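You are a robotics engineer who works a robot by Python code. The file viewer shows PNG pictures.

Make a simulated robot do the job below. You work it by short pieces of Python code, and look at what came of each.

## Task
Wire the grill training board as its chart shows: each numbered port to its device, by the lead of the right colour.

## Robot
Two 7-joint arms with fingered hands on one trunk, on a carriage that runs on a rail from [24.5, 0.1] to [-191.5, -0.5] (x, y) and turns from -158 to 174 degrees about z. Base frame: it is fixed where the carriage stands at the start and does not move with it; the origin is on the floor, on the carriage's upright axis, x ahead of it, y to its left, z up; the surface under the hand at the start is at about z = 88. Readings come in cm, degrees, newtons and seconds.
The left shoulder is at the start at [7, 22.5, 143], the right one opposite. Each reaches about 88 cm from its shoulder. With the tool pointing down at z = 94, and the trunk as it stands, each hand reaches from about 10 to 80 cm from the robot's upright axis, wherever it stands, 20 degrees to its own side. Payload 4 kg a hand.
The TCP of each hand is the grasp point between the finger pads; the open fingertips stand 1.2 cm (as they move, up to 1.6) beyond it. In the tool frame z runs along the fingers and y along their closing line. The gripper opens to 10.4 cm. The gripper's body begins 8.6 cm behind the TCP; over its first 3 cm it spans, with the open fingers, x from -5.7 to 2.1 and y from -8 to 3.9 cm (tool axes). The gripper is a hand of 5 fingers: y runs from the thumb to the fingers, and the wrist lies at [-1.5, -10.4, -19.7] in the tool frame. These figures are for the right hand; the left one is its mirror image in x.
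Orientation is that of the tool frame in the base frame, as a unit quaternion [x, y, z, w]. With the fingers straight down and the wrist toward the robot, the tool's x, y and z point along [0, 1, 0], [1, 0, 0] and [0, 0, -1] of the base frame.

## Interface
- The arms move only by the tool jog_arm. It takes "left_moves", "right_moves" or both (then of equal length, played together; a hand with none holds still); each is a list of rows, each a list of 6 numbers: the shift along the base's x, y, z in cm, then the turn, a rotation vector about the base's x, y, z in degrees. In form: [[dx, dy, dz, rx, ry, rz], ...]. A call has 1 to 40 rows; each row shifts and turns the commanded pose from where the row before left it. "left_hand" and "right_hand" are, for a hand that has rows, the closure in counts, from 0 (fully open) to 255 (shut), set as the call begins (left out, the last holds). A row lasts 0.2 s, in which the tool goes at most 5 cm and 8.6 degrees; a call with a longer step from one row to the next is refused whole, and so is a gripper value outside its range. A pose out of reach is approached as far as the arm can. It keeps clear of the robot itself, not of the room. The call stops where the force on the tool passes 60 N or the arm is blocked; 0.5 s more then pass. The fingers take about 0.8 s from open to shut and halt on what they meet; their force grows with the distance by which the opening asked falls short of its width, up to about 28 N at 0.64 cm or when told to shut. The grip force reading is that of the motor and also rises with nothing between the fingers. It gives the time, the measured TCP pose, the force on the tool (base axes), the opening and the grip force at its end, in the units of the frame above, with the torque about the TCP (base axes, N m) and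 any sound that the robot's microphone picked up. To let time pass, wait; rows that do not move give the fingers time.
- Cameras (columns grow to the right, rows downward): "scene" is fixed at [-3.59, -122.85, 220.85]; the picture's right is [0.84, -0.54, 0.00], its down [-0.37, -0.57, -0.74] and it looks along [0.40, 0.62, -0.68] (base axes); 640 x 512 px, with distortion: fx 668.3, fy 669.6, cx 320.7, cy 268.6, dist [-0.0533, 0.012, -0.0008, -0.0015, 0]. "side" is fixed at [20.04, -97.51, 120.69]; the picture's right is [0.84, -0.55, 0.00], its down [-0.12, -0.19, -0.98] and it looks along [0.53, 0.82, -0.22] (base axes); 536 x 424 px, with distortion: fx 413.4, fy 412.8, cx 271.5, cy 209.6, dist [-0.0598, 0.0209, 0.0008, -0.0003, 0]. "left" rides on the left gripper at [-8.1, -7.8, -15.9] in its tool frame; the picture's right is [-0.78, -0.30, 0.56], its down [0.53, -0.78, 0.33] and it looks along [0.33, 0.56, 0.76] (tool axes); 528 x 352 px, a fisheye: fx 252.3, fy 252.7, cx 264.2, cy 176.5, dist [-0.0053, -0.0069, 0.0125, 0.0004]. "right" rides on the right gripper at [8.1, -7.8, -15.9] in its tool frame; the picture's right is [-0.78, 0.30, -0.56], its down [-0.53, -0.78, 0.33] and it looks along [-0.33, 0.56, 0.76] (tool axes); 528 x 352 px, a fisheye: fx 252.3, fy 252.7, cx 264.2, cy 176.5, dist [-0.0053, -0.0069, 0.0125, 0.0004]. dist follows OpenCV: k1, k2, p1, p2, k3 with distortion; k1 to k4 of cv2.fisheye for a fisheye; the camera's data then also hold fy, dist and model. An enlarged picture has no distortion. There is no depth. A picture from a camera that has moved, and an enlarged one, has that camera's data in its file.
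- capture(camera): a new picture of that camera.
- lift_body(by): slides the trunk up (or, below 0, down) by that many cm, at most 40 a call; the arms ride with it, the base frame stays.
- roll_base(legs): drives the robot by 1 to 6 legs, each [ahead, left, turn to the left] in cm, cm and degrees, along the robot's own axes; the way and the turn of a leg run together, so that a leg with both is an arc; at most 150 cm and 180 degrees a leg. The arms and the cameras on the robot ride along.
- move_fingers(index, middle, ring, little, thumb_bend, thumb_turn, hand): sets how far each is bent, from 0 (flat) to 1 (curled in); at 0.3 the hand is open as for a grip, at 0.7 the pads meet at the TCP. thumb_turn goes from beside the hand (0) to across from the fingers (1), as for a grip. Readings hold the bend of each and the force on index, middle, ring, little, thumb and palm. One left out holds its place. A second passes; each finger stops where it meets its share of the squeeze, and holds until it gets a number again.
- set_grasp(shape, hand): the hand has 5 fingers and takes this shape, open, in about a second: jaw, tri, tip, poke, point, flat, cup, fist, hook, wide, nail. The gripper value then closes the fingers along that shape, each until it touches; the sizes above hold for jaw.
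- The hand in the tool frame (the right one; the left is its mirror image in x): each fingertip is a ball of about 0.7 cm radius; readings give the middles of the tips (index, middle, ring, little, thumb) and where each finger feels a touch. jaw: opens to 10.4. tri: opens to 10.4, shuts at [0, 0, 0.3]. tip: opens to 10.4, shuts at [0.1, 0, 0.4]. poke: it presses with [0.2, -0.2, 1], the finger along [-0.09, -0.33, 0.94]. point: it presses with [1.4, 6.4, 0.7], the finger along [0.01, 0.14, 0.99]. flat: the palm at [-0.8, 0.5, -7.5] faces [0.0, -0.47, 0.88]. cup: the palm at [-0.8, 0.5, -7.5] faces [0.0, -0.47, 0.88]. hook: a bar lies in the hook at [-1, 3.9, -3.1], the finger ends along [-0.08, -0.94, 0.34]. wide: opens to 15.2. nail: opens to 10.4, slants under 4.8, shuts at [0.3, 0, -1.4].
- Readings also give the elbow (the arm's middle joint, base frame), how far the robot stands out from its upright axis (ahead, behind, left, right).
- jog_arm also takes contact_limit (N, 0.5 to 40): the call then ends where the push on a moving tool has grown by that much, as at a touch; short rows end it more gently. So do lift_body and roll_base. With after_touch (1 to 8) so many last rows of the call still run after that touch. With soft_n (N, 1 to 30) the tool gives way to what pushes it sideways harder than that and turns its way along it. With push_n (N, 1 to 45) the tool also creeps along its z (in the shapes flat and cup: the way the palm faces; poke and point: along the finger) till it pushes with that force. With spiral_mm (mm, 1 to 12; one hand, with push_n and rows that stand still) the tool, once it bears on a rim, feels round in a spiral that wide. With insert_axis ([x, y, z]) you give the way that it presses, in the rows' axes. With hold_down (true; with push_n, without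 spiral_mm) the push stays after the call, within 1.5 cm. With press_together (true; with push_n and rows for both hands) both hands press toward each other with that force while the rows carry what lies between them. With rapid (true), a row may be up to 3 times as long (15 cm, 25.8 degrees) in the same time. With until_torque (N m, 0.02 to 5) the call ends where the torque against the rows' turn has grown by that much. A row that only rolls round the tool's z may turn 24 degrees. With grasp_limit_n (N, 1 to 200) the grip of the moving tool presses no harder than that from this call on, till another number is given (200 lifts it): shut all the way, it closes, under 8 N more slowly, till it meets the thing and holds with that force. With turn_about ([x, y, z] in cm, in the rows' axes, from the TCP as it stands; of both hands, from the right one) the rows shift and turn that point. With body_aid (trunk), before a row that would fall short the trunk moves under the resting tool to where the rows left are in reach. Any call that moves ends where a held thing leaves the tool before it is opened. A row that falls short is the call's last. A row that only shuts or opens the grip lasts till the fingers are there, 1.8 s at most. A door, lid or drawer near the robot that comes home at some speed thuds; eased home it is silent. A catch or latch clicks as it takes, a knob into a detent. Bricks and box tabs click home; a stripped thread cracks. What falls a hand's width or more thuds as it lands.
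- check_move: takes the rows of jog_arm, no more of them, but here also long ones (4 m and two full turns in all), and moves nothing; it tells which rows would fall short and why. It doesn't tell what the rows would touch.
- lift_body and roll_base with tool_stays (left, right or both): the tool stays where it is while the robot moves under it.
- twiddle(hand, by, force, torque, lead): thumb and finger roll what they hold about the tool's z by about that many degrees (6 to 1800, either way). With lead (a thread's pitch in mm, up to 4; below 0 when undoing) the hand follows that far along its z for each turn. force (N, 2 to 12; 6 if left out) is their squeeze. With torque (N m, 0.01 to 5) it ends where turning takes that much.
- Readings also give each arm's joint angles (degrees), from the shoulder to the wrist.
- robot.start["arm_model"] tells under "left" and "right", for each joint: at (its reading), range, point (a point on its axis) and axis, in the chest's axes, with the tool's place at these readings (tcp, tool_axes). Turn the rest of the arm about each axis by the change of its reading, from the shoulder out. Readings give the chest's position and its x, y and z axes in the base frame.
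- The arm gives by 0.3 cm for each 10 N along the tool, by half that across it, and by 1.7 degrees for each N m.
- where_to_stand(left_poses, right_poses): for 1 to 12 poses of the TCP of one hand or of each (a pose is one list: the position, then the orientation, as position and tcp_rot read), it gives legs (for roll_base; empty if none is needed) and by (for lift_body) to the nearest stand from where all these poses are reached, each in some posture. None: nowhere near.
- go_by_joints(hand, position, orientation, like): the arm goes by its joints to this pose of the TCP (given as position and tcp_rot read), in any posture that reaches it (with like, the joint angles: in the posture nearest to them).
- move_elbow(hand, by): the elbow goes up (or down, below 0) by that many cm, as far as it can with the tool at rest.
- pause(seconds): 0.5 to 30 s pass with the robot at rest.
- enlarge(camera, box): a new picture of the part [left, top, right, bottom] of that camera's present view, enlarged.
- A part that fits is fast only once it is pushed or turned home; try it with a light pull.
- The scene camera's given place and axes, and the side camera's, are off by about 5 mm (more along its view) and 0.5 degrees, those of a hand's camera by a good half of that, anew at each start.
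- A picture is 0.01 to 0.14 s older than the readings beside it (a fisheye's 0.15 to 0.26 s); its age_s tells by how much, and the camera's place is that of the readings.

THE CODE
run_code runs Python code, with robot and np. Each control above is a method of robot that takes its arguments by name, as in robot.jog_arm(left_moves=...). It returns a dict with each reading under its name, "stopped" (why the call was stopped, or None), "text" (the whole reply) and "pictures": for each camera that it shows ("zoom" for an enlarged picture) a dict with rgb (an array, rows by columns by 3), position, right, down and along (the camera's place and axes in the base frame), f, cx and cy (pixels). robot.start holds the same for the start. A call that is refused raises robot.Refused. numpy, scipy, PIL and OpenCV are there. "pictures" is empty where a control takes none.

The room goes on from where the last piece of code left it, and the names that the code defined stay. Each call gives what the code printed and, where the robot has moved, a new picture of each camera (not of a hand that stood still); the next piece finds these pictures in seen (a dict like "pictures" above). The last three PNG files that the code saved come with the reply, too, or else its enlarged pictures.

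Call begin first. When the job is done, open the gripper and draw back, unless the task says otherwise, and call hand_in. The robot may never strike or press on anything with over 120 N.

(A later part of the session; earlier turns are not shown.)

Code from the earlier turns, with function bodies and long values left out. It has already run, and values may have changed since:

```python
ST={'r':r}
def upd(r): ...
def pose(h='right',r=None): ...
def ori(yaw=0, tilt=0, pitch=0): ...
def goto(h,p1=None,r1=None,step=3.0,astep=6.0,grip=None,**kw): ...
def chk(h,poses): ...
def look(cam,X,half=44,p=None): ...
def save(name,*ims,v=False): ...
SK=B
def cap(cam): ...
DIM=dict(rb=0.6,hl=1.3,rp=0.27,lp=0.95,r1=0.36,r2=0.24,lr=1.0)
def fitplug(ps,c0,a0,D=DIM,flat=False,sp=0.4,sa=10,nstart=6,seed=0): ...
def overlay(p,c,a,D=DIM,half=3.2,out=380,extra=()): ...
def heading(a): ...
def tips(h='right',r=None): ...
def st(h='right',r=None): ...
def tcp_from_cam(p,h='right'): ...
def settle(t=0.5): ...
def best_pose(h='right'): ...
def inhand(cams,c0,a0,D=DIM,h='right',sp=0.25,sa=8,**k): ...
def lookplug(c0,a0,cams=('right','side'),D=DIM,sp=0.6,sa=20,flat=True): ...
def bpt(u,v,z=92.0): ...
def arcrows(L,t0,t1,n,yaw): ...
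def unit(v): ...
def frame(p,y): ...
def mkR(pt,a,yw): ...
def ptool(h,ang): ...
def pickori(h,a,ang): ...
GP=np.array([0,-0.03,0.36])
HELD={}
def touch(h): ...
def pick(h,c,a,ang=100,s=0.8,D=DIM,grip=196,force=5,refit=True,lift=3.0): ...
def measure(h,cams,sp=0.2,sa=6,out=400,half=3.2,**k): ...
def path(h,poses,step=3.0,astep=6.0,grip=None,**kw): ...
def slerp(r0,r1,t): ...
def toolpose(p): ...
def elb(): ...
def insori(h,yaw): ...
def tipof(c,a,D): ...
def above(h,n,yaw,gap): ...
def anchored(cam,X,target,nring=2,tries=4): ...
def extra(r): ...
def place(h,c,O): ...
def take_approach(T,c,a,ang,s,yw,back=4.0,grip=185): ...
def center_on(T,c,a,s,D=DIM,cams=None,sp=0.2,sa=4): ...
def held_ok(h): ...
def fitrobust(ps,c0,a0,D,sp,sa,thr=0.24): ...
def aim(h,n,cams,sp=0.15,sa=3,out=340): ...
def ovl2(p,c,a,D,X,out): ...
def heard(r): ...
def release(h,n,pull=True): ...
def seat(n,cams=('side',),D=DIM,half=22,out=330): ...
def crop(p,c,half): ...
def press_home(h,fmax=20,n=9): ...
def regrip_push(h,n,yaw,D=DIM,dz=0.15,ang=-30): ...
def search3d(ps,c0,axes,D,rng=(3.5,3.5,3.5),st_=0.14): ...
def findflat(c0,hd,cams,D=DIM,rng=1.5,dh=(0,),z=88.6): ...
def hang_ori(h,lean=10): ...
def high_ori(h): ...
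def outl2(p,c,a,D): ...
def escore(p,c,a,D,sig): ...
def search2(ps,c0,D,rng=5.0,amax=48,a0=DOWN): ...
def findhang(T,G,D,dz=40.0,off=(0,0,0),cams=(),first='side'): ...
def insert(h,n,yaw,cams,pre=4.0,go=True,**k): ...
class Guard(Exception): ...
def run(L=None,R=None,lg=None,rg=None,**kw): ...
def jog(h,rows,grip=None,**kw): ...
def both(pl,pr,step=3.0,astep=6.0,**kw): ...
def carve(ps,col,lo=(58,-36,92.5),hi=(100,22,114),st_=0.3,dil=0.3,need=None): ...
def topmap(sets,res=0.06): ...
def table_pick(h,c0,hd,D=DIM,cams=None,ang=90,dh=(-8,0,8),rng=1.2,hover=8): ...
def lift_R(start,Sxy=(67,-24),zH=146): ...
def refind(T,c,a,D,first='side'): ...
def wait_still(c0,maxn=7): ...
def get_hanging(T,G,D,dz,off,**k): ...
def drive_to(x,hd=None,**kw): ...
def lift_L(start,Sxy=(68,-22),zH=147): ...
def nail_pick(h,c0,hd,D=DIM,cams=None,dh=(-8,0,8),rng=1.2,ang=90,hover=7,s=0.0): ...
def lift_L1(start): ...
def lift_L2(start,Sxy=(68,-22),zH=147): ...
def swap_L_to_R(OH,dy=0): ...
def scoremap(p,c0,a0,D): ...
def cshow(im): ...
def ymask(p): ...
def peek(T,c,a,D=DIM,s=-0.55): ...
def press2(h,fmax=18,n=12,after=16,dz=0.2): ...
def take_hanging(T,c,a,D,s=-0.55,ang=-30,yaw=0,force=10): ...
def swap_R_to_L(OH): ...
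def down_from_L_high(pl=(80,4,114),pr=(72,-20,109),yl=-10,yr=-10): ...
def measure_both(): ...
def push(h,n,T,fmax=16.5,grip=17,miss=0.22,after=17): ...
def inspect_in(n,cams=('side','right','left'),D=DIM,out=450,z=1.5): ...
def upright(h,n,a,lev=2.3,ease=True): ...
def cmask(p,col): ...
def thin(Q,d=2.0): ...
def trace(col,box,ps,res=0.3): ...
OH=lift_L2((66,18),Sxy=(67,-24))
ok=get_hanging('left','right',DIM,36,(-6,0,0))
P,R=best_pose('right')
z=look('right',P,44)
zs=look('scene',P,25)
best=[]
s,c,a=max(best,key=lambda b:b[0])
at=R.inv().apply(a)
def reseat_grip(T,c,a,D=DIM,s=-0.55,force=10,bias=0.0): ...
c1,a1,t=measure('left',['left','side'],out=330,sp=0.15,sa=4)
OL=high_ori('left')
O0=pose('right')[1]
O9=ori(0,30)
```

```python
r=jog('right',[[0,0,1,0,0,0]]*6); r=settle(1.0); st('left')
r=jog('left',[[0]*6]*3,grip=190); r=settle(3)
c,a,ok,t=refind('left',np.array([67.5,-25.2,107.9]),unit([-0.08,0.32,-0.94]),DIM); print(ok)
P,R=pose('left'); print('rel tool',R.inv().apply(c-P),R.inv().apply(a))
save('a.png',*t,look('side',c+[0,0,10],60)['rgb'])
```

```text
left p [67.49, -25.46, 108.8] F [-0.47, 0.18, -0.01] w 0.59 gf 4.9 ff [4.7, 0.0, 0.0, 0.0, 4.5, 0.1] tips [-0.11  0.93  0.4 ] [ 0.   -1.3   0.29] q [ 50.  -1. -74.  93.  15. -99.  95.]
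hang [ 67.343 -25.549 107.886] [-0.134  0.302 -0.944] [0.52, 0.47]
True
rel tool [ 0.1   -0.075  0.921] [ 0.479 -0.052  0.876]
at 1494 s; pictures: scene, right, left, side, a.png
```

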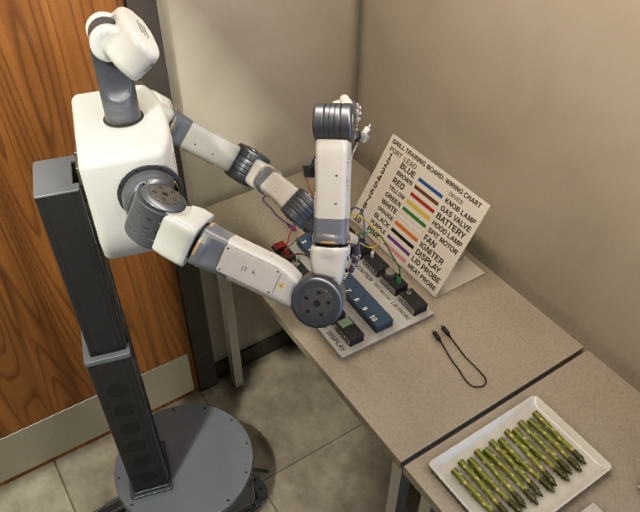

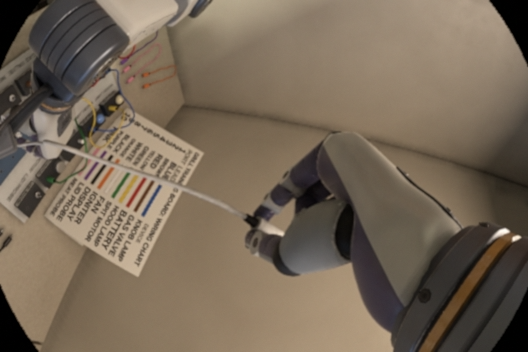

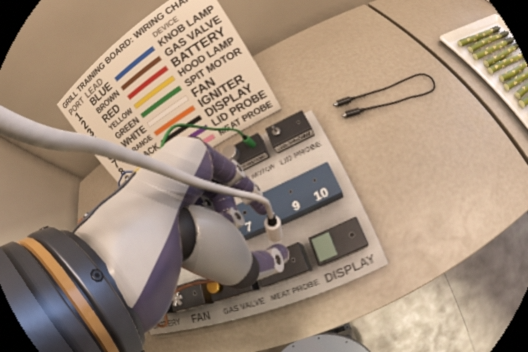

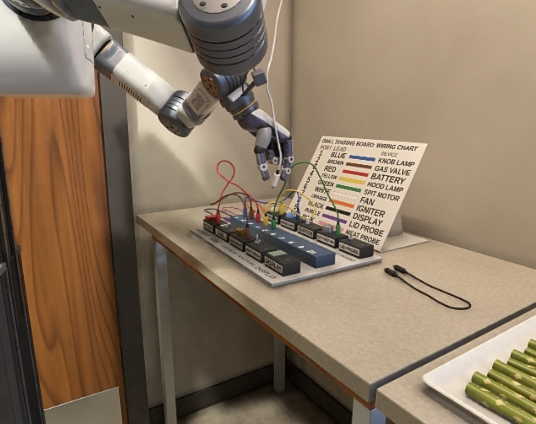

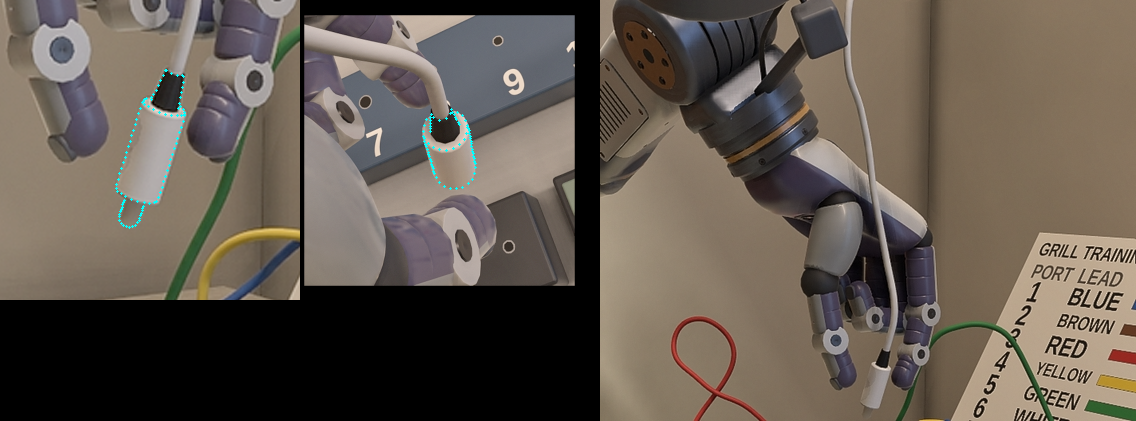

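```python
P,O,u=take_approach('left',c,a,-33,-0.55,np.array([1.,0,0])); Pb,_=best_pose('left'); Pm,_=pose('left')
r=goto('left',P+(Pm-Pb),O,step=0.5,astep=2)
im=reseat_grip('left',c,a,bias=0.08); r=settle(1.0); st('left')
c2,a2,e,im2=peek('left',c,a)
c1,a1,t=measure('left',['left','side'],out=330,sp=0.15,sa=4); save('a.png',im,im2,*t)
```

```text
err tool [ 0.145 -0.059 -0.011] outward -0.13 score 0.49 tips [-0.01  1.63  0.39] [-0.01 -1.74  0.28]
other hand gf 10.5
left p [67.45, -25.84, 108.85] F [0.05, -0.07, 0.0] w 0.5 gf 9.7 ff [9.2, 0.1, 0.0, 0.0, 9.2, 0.0] tips [-0.14  1.16  0.51] [ 0.04 -1.09  0.31] q [ 48.  -0. -71.  95.  16. -97.  97.]
[[-0.15, 0.68, 0.37], None, None, None, [-0.09, -0.58, 0.26]]
left p [67.45, -25.84, 108.85] F [0.0, -0.02, -0.08] w 0.5 gf 9.8 ff [9.2, 0.1, 0.0, 0.1, 9.2, 0.1] tips [-0.14  1.16  0.51] [ 0.04 -1.09  0.31] q [ 48.  -0. -71.  95.  16. -97.  97.]
err tool [ 0.039 -0.166  0.026] outward -0.02 score 0.41 tips [-0.14  1.16  0.51] [ 0.04 -1.09  0.31]
plug [ 67.191 -25.586 107.884] [-0.097  0.291 -0.952] score 0.41 [0.37, 0.44] in tool [ 0.362 -0.147  0.881] [0.529 0.036 0.848] angle 32.0
at 1501 s; pictures: scene, left, side, a.png
```

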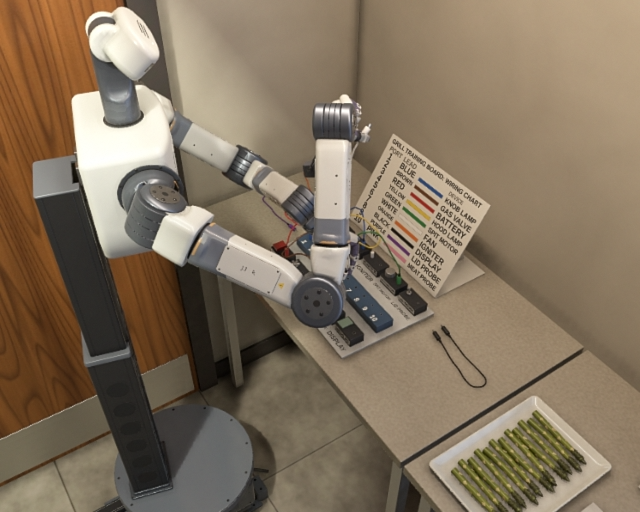

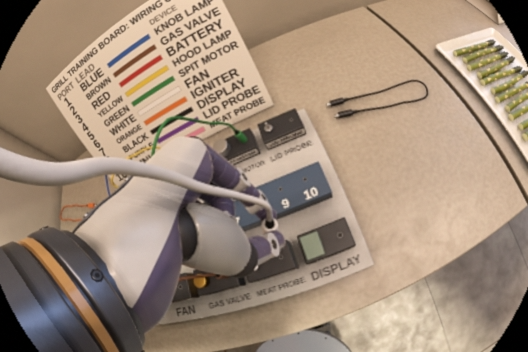

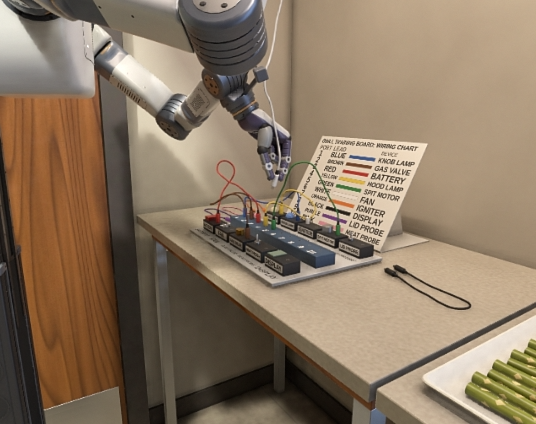

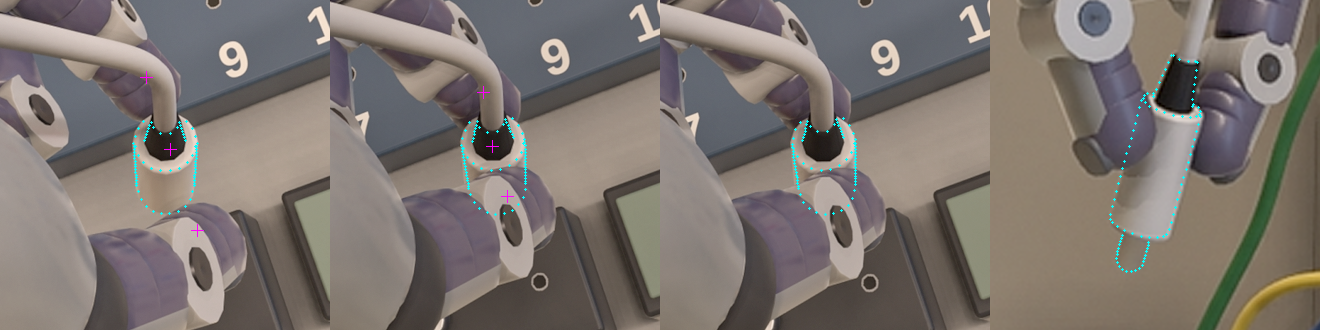

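```python
OL=high_ori('left'); O0=pose('right')[1]; O9=ori(0,30)
gf=lambda: print('gf L',ST['r']['left_grip_force'],'R',ST['r']['right_grip_force'])
r=both(([68,-20,112],slerp(pose('left')[1],OL,0.2)),([70,-29,142],O0),step=2.0); gf()
r=both(([69,-12,120],slerp(pose('left')[1],OL,0.4)),([67,-30,134],slerp(O0,O9,0.4)),step=2.0); gf()
r=both(([71,-12,132],OL),([66,-32,124],slerp(O0,O9,0.8)),step=2.0); gf()
r=both(([71,-18,142],OL),([65,-24,113],O9),step=2.0); gf(); elb()
r=jog('right',[[0]*6]*3,grip=160); HELD.pop('right',None)
r=path('right',[([65,-30,113],O9),([66,-30,108],O9)],grip=180); r=upd(robot.move_elbow(hand='right',by=-8)); r=settle(4); gf()
ok=get_hanging('right','left',DIM,35.5,(-6,0,0)); print(ok); elb(); gf()
```

```text
gf L 10.1 R 9.8
gf L 10.3 R 10.4
gf L 10.5 R 10.1
gf L 10.0 R 9.7
elbows L [69.7, 20.36, 149.21] R [27.04, -43.13, 114.14] out [51.8, 232.7, 37.8, 73.3] qL [101.  18. -76. 120.  49. -85.  11.]
gf L 10.0 R 0.1
still [0]
search [ 64.148 -18.008 105.738] [ 0.005 -0.076 -0.997] 0.45 rel [ -6.792  -0.128 -36.282]
hang [ 64.181 -18.064 105.744] [-0.01  -0.062 -0.998] [0.35, 0.6]
search [ 64.136 -18.014 105.765] [ 0.005 -0.072 -0.997] 0.45 rel [ -6.804  -0.134 -36.255]
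hang [ 64.182 -18.065 105.743] [-0.01  -0.064 -0.998] [0.35, 0.61]
False
elbows L [70.08, 20.11, 149.4] R [30.98, -27.31, 109.56] out [54.2, 232.7, 37.8, 73.3] qL [101.  18. -76. 120.  49. -84.  11.]
gf L 9.8 R 0.1
at 1529 s; pictures: scene, right, left, side, a.png
```

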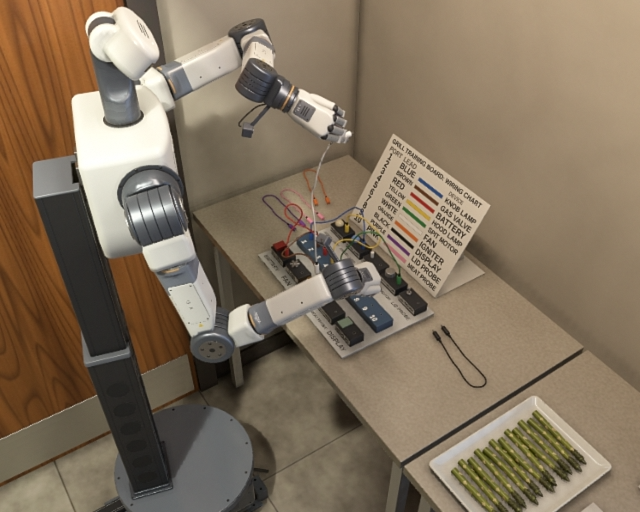

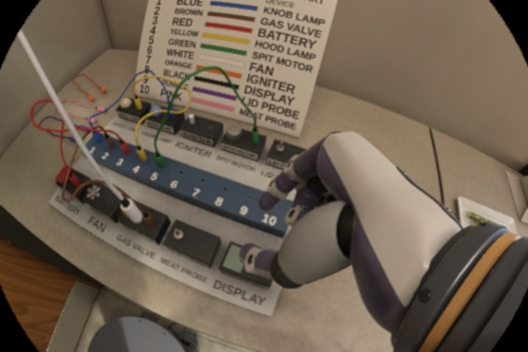

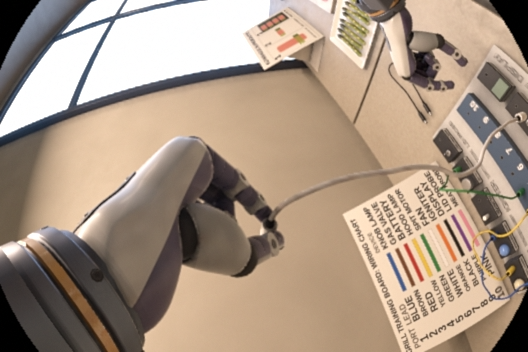

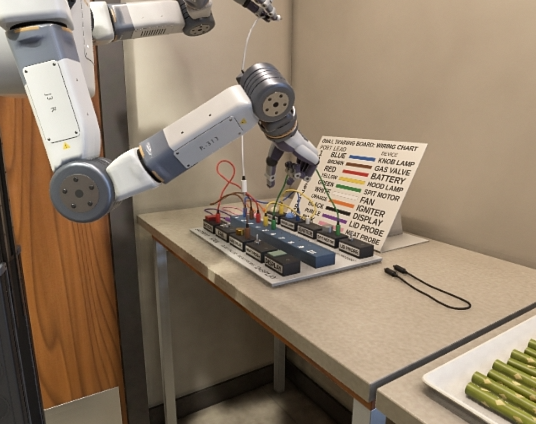

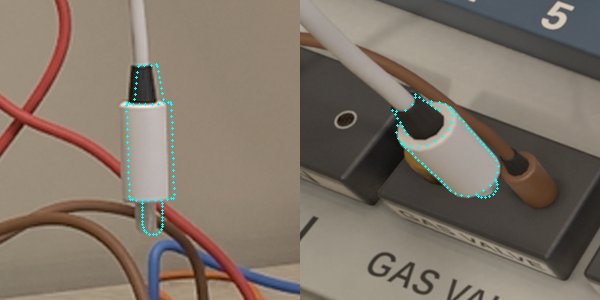

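```python
c,a=ST['hang']; ok,t=take_hanging('right',c,a,DIM); print(ok); save('b.png',*t)
if ok:
    r=upd(robot.move_elbow(hand='left',by=-12)); elb()
    down_from_L_high(pl=(72,-2,116),pr=(70,-24,109)); measure_both()
```

```text
err tool [ 0.173 -0.105  0.115] outward 0.21 score 0.40 tips [0.13 2.09 0.36] [ 0.   -2.18  0.29]
err tool [ 0.161 -0.038 -0.033] outward 0.13 score 0.37 tips [-0.05  1.68  0.36] [ 0.02 -1.78  0.32]
err tool [-0.046 -0.045  0.1  ] outward 0.01 score 0.41 tips [-0.05  1.68  0.36] [ 0.02 -1.78  0.32]
other hand gf 10.0
right p [64.16, -18.01, 106.6] F [0.16, -0.35, -0.14] w 0.98 gf 10.0 ff [9.5, 0.1, 0.0, 0.0, 9.4, 0.0] tips [0.11 1.   0.48] [ 0.01 -1.18  0.19] q [  0.  13. -13. 123.  32. -79.  18.]
[[0.05, 0.52, 0.27], None, None, None, [0.12, -0.75, 0.28]]
True
elbows L [69.77, 14.81, 137.86] R [25.38, -30.68, 109.48] out [51.9, 232.7, 33.7, 73.3] qL [  80.    9.  -57.  120.   36. -101.   -6.]
elbows L [62.84, 26.78, 121.92] R [25.93, -31.41, 109.65] out [55.5, 232.7, 43.3, 73.3] qL [ 45.  25. -26. 114.  72. -93.  33.]
elbows L [58.77, 15.61, 117.17] R [25.93, -31.41, 109.65] out [55.5, 232.7, 29.4, 73.3] qL [  38.    3.   -8.  114.   55. -114.   22.]
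elbows L [46.37, 26.74, 110.96] R [28.47, -31.21, 109.58] out [54.9, 232.7, 38.0, 73.3] qL [ 10.  16. -12. 131.  28. -90.  45.]
plug [ 71.956  -1.856 115.103] [-0.04   0.088 -0.995] score 0.40 [0.31, 0.45, 0.5] in tool [ 0.484 -0.188  0.777] [ 0.593 -0.022  0.805] angle 36.4
plug [ 69.797 -23.749 108.223] [ 0.012 -0.073 -0.997] score 0.32 [0.18, 0.35, 0.47] in tool [-0.185 -0.261  0.804] [-0.552 -0.038  0.833] angle -33.5
left p [72.01, -1.9, 116.05] F [0.13, 0.34, -0.08] w 0.52 gf 9.7 ff [9.8, 0.1, 0.1, 0.0, 9.8, 0.1] tips [-0.11  1.06  0.38] [ 0.08 -1.09  0.35] q [ 10.  16. -12. 131.  28. -90.  45.]
right p [69.94, -23.93, 108.92] F [0.33, 0.54, -0.26] w 0.99 gf 9.6 ff [9.3, 0.1, 0.0, 0.0, 9.4, 0.0] tips [0.11 1.   0.48] [ 0.01 -1.18  0.19] q [  6.  12.  -7. 118.  32. -75.  21.]
at 1556 s; pictures: scene, right, left, side, b.png, a.png
```

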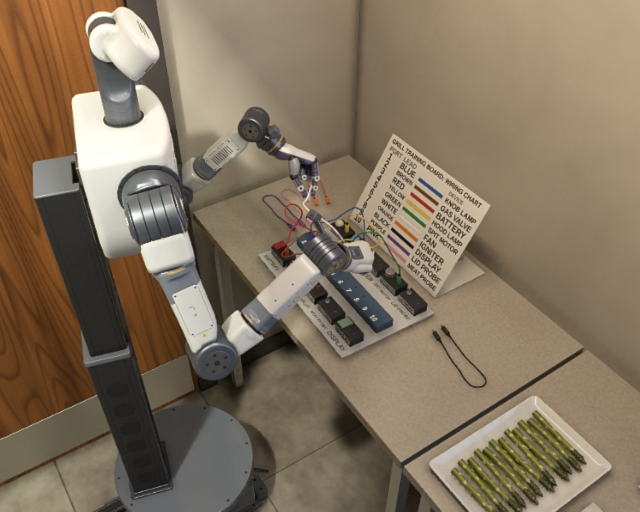

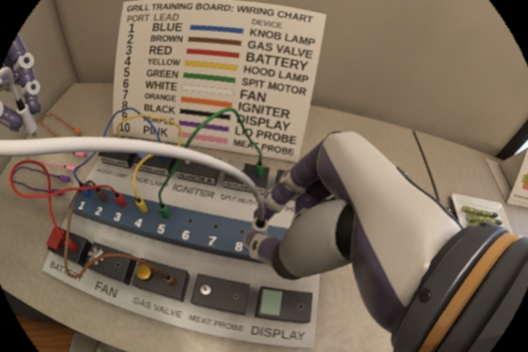

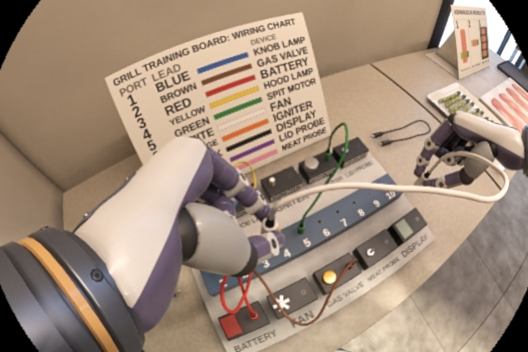

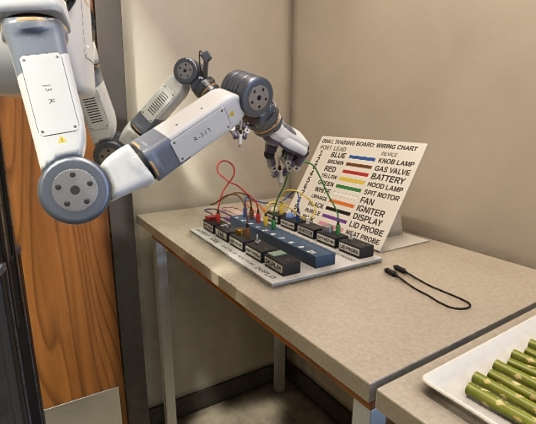

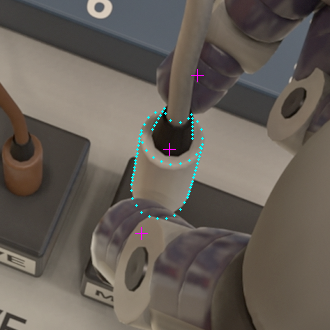

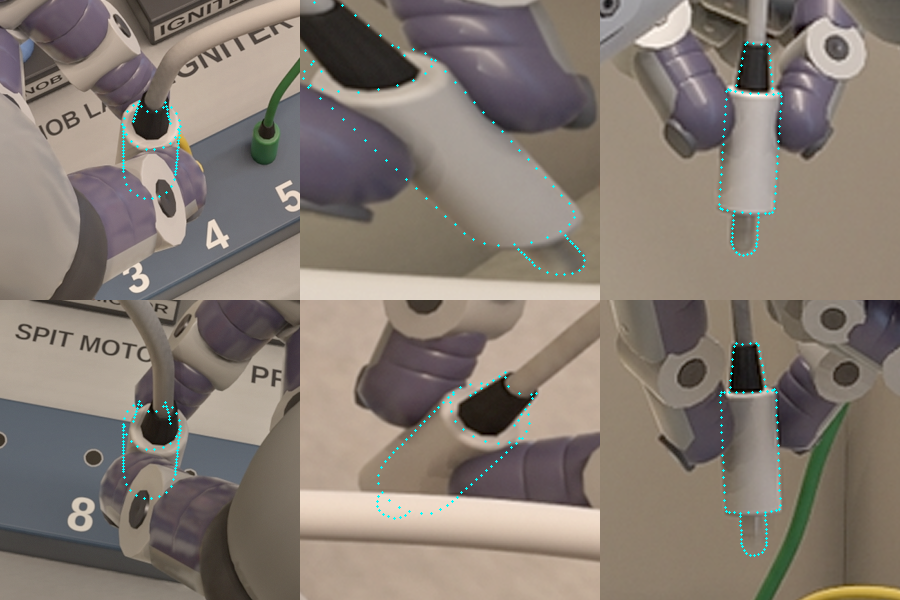

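```python
r=both(([70,-2,114],insori('left',-10)),([75,-21,101],insori('right',-10)),step=2); r=settle()
c2,a2,t2=measure('right',['right','left','side'],out=330,sp=0.2,sa=8,nstart=10)
P,O=above('right',6,-10,3.0); r=goto('right',P,O,step=1.2,contact_limit=3); r=settle()
c2,a2,t3=measure('right',['right','left','side'],out=330,sp=0.15,sa=5,nstart=8)
save('a.png',np.hstack(t2),np.hstack(t3),v=True)
```

```text
plug [ 74.923 -20.685 100.367] [-0.006  0.064 -0.998] score 0.40 [0.28, 0.38, 0.54] in tool [-0.35  -0.188  0.873] [-0.499 -0.053  0.865] angle -30.0
plug [ 76.952 -13.896  97.3  ] [-0.024  0.027 -0.999] score 0.39 [0.33, 0.31, 0.54] in tool [-0.209 -0.22   0.925] [-0.472 -0.085  0.877] angle -28.3
at 1562 s; pictures: scene, right, left, side, a.png
```

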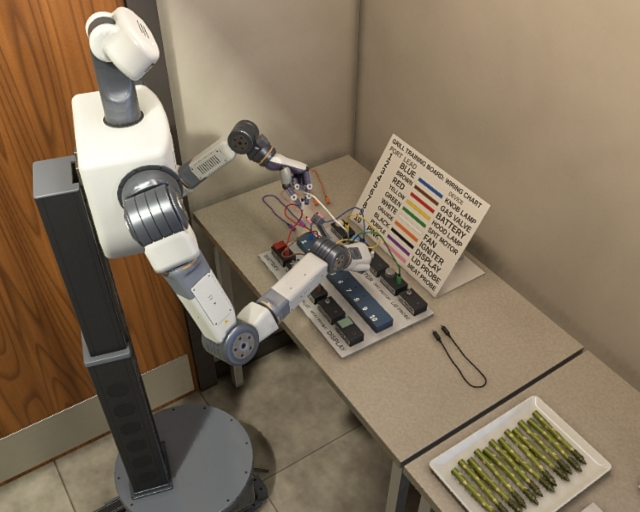

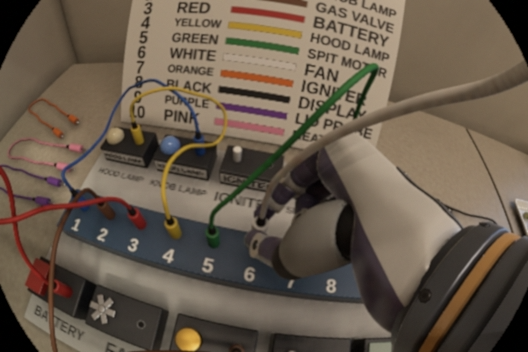

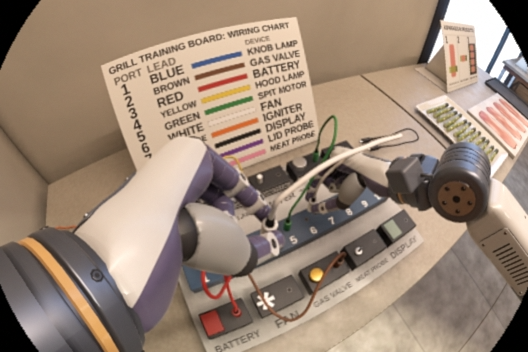

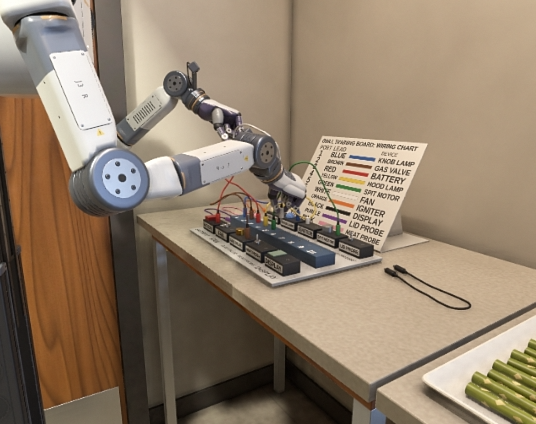

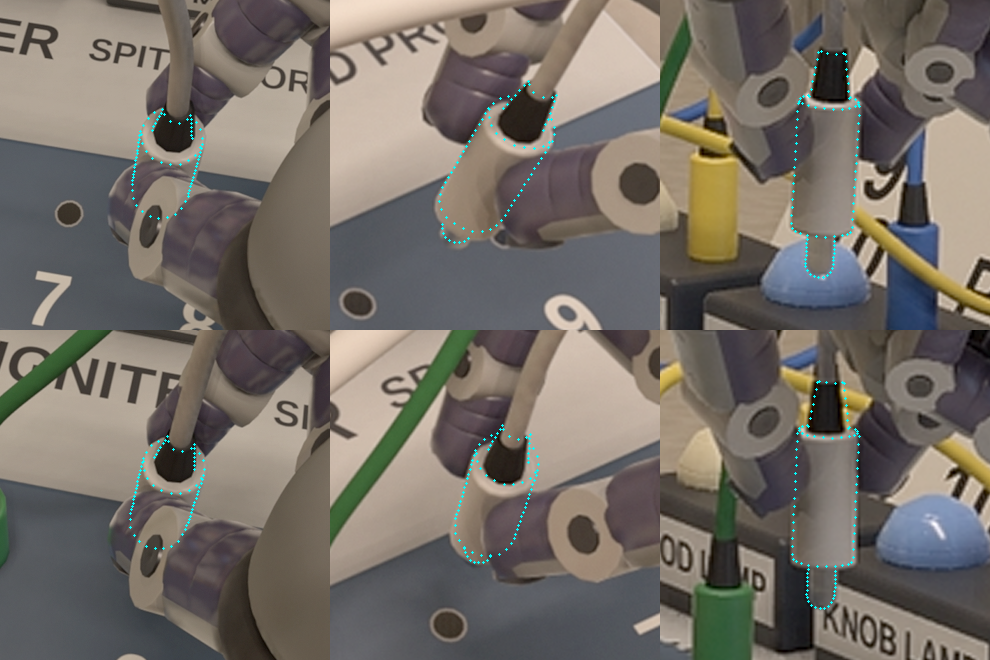

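```python
def insert2(h,n,yaw,cams,pre=3.0,**k):
    D=HELD[h][2]
    ok=insert(h,n,yaw,cams,pre=pre,**k)
    if ok is True or not isinstance(ok,(bool,np.bool_)): return ok
    for i in range(2):
        r=settle(); c3,a3=inspect_in(n,cams,D,z=1.7); tip=tipof(c3,a3,D)-SK[n]; print('tip',tip)
        if not held_ok(h) or tip[2]>-0.25 or np.hypot(tip[0],tip[1])>0.3 or np.hypot(a3[0],a3[1])>0.2: return 'look'
        upright(h,n,a3); c3,a3=inspect_in(n,cams,D,z=1.7)
        if np.hypot(a3[0],a3[1])>0.07: continue
        if press2(h,fmax=17.5,after=16):
            release(h,n,pull=False); save('a.png',*seat(n,('side',),D,out=340)); return True
    return 'look'
ok=insert2('right',6,-10,['right','left','side']); print(ok)
```

```text
tip-socket [ 0.185 -0.031  1.035] axis [ 0.062  0.006 -0.998] scores [0.36, 0.53, 0.54] anch [2, 1, 1]
tip-socket [ 0.044 -0.032  0.996] axis [-0.01 -0.01 -1.  ] scores [0.37, 0.48, 0.54] anch [1, 1, 1]
0.10:0.4 0.18:2.0 0.45:3.6(1.2,-0.0) 0.35:4.7 0.55:6.7 0.60:8.1 0.51:9.4 0.70:11.2 1.08:9.4*snap 1.10:11.6(-1.1,-0.5) 1.15:14.7 1.18:17.7(-1.5,-1.6)
pull [2.35, -0.73, 0.54] []
right p [76.33, -18.55, 99.14] F [0.1, 0.1, 0.5] w 2.08 gf 0.1 ff [0.1, 0.0, 0.1, 0.1, 0.0, 0.0] tips [-0.04  1.65  0.47] [ 0.08 -1.81  0.29] q [ 17.  18. -32.  95.  27. -54.  36.]
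seat 6 off [-0.002 -0.007 -0.031] axis [-0.005 -0.017 -1.   ] 0.49
True
at 1583 s; pictures: scene, right, side, a.png
```

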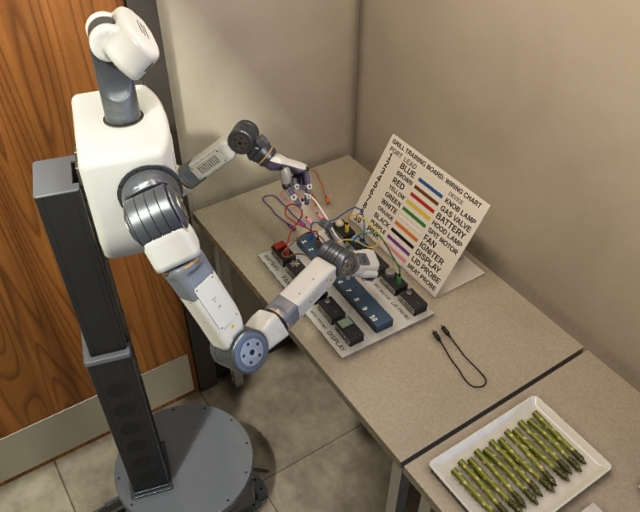

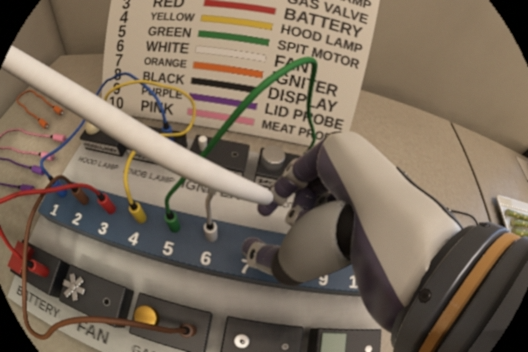

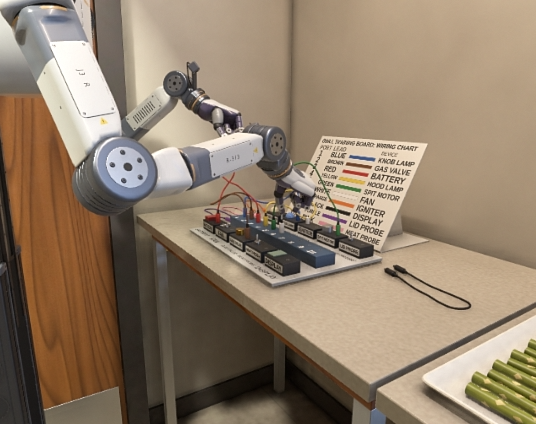

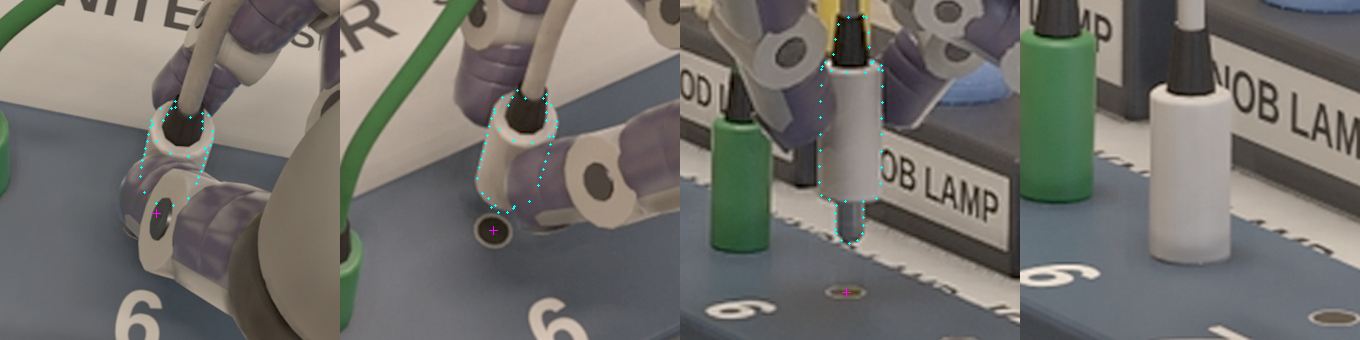

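```python
P,R=pose('right')
r=path('right',[(P+[-1,-8,1.5],R),([74,-34,109],ori(0,30))],step=1.5,grip=180,contact_limit=3); r=settle(); elb()
for yw in (45,70,88):
    P,O=above('left','fan',yw,12); P2,_=above('left','fan',yw,-1)
    print(yw,chk('left',[(P,O),(P2,O)])['text'][:260])
C0=[72,-10,102]; save('a.png',look('side',C0,60)['rgb'],look('right',C0,110)['rgb'],cap('left')['rgb'])
```

```text
elbows L [40.74, 28.54, 110.08] R [32.26, -47.05, 119.51] out [62.7, 232.7, 37.9, 73.3] qL [  0.  16. -10. 133.  28. -79.  43.]
45 every row is in reach
left fingertips at the last pose, as now bent (base frame): [[68.7, -4.4, 93.8], [64.6, -2.3, 98.2], [63.1, -1.1, 97.9], [62.2, -0.3, 97.6], [67.1, -5.9, 93.8]]
70 every row is in reach
left fingertips at the last pose, as now bent (base frame): [[68.3, -4.0, 93.8], [63.6, -3.8, 98.2], [61.8, -3.4, 97.9], [60.6, -3.0, 97.6], [67.5, -6.0, 93.8]]
88 left hand would fall short: row 1, 2 (row 1: the arm would meet the robot's body; short by 0.8 cm and 10.0 degrees; another posture of the arm reaches the last pose; with body_aid the robot looks for a place from which the rows are in reach)
left fingertips at
at 1592 s; pictures: scene, right, side, a.png
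```

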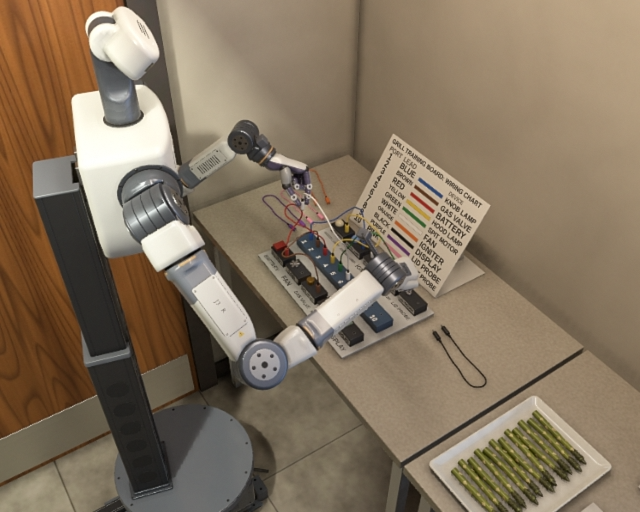

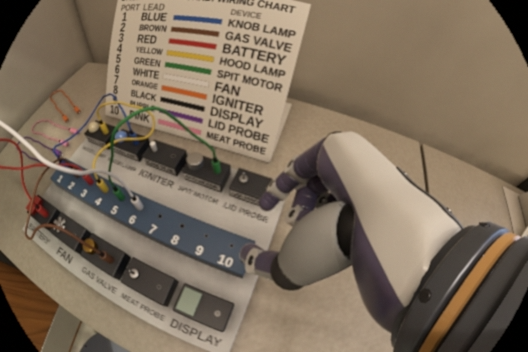

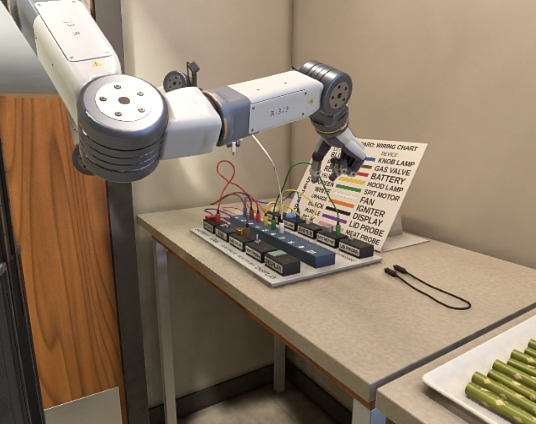

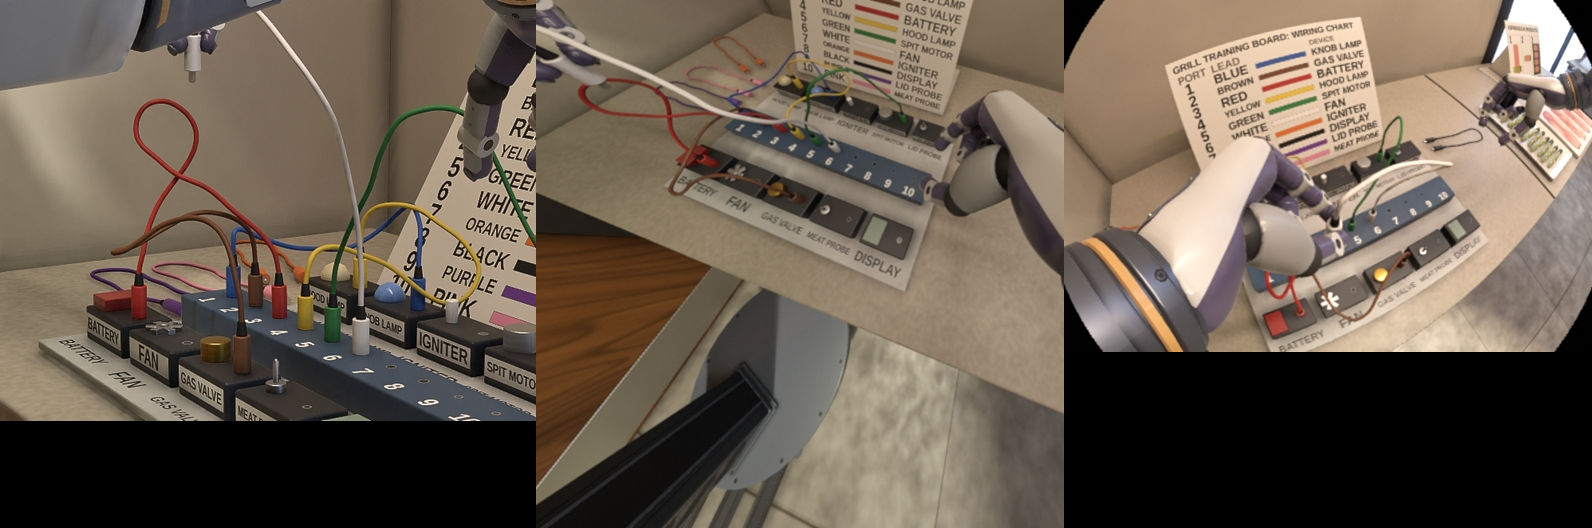

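```python
r=goto('right',[72,-33,109],ori(0,30)); r=upd(robot.move_elbow(hand='right',by=-8))
P,O=above('left','fan',52,15); r=goto('left',P+[-1,-1,0],O,step=2,astep=5); elb()
P,O=above('left','fan',52,8); r=goto('left',P,O,step=1.5,contact_limit=3); r=settle(); elb()
c1,a1,t1=measure('left',['left','right','side'],out=330,sp=0.15,sa=5); st('left')
save('a.png',*t1); save('b.png',look('side',C0,60)['rgb'],look('right',C0,110)['rgb'])
```

```text
elbows L [37.19, 18.32, 108.89] R [34.58, -34.0, 111.94] out [60.5, 232.7, 29.0, 73.3] qL [  -0.   -0.  -49.  124.  -52. -102.  106.]
elbows L [36.06, 21.66, 108.89] R [34.23, -33.88, 111.75] out [60.5, 232.7, 31.4, 73.3] qL [ -4.   5. -46. 116. -48. -92. 115.]
plug [ 67.753  -4.901 102.219] [-0.1   -0.006 -0.995] score 0.40 [0.35, 0.49, 0.4] in tool [ 0.471 -0.352  0.766] [ 0.65  -0.088  0.755] angle 40.7
left p [67.84, -4.69, 103.17] F [0.11, -0.59, -0.55] w 0.54 gf 10.6 ff [9.9, 0.0, 0.0, 0.0, 10.1, 0.0] tips [-0.04  1.07  0.44] [-0.12 -0.94  0.22] q [ -4.   5. -46. 116. -48. -92. 115.]
at 1604 s; pictures: scene, right, left, side, a.png, b.png
```

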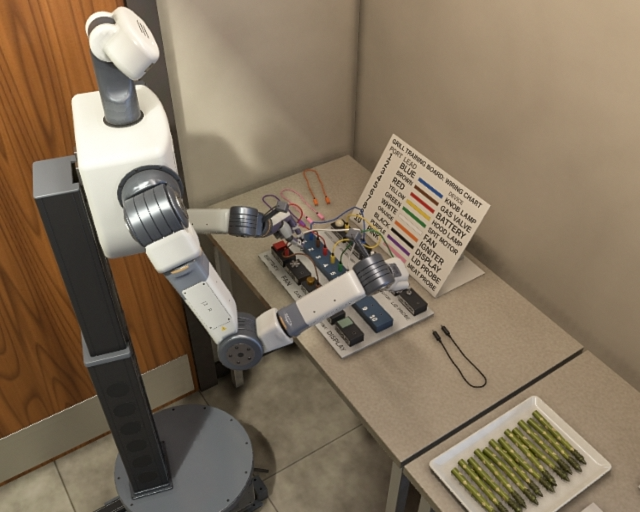

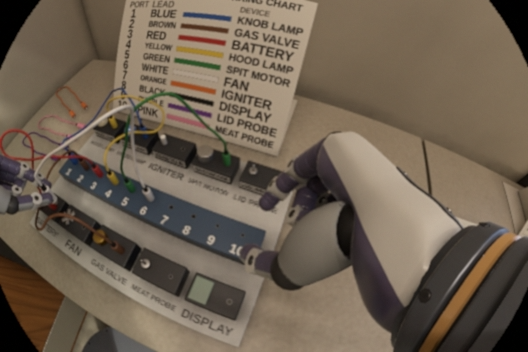

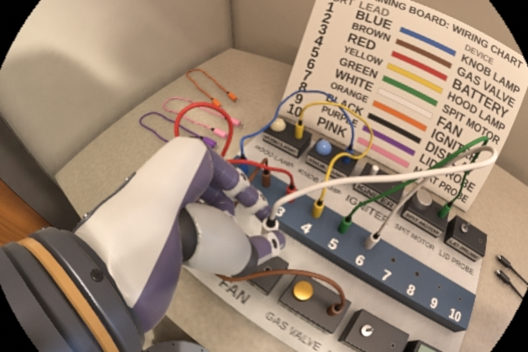

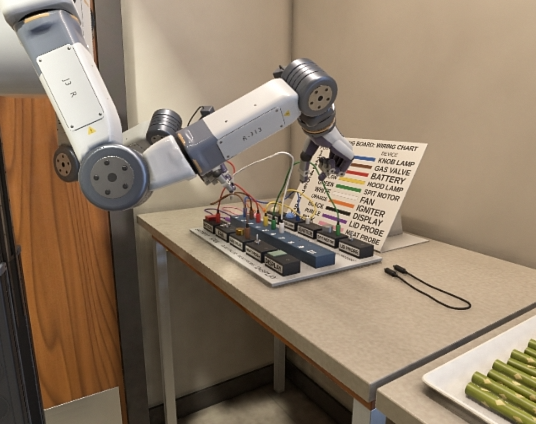

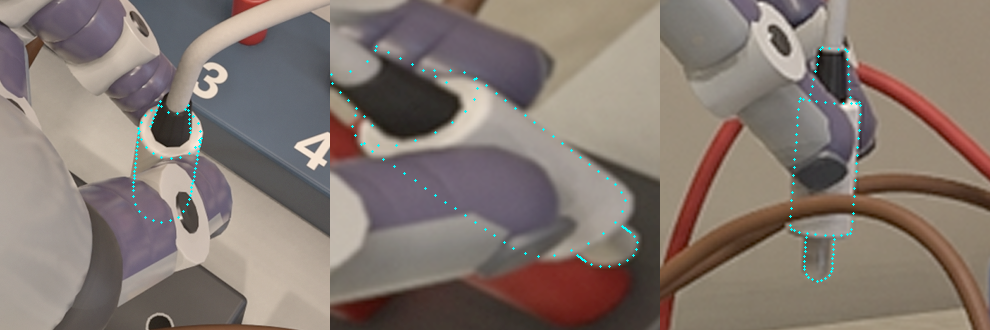

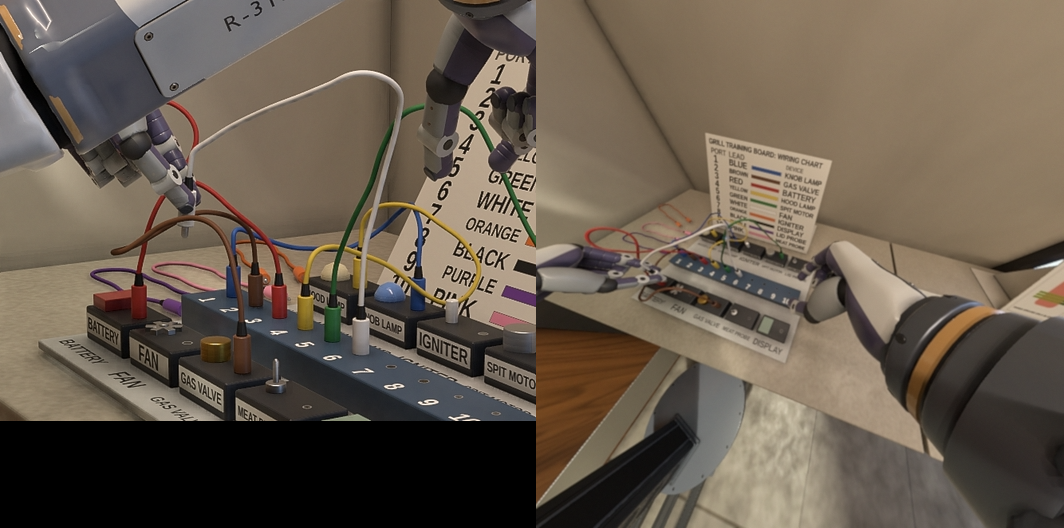

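```python
r=goto('right',[71,-32,110],ori(22,25)); elb()
ok=insert2('left','fan',52,['left','right','side']); print(ok); elb()
```

```text
elbows L [36.06, 21.66, 108.89] R [36.97, -37.03, 114.01] out [60.9, 232.7, 31.4, 73.3] qL [ -4.   5. -46. 116. -48. -92. 115.]
tip-socket [0.144 0.416 0.983] axis [ 0.047  0.09  -0.995] scores [0.45, 0.5, 0.43] anch [2, 1, 1]
tip-socket [ 0.04  -0.01   1.128] axis [ 0.001  0.013 -1.   ] scores [0.44, 0.48, 0.42] anch [2, 1, 1]
-0.08:0.0 0.14:3.0 0.20:4.0 0.54:6.0 0.46:7.0 0.56:9.8 0.56:12.5 1.03:9.8*snap 1.08:13.4 1.08:15.7 1.13:19.0(-0.7,1.0)
pull [0.04, -0.18, -1.09] []
left p [63.29, -1.35, 97.99] F [-0.8, 0.4, 0.4] w 2.02 gf 0.2 ff [0.0, 0.0, 0.1, 0.0, 0.0, 0.1] tips [-0.13  1.71  0.43] [-0.03 -1.8   0.3 ] q [-14.  13. -48. 116. -53. -81. 131.]
seat fan off [ 0.027  0.009 -0.017] axis [-0.02  -0.036 -0.999] 0.65
True
elbows L [31.44, 27.92, 110.11] R [36.84, -37.02, 113.94] out [60.9, 232.7, 35.9, 73.3] qL [-14.  13. -48. 116. -53. -81. 131.]
at 1626 s; pictures: scene, right, left, side, a.png
```

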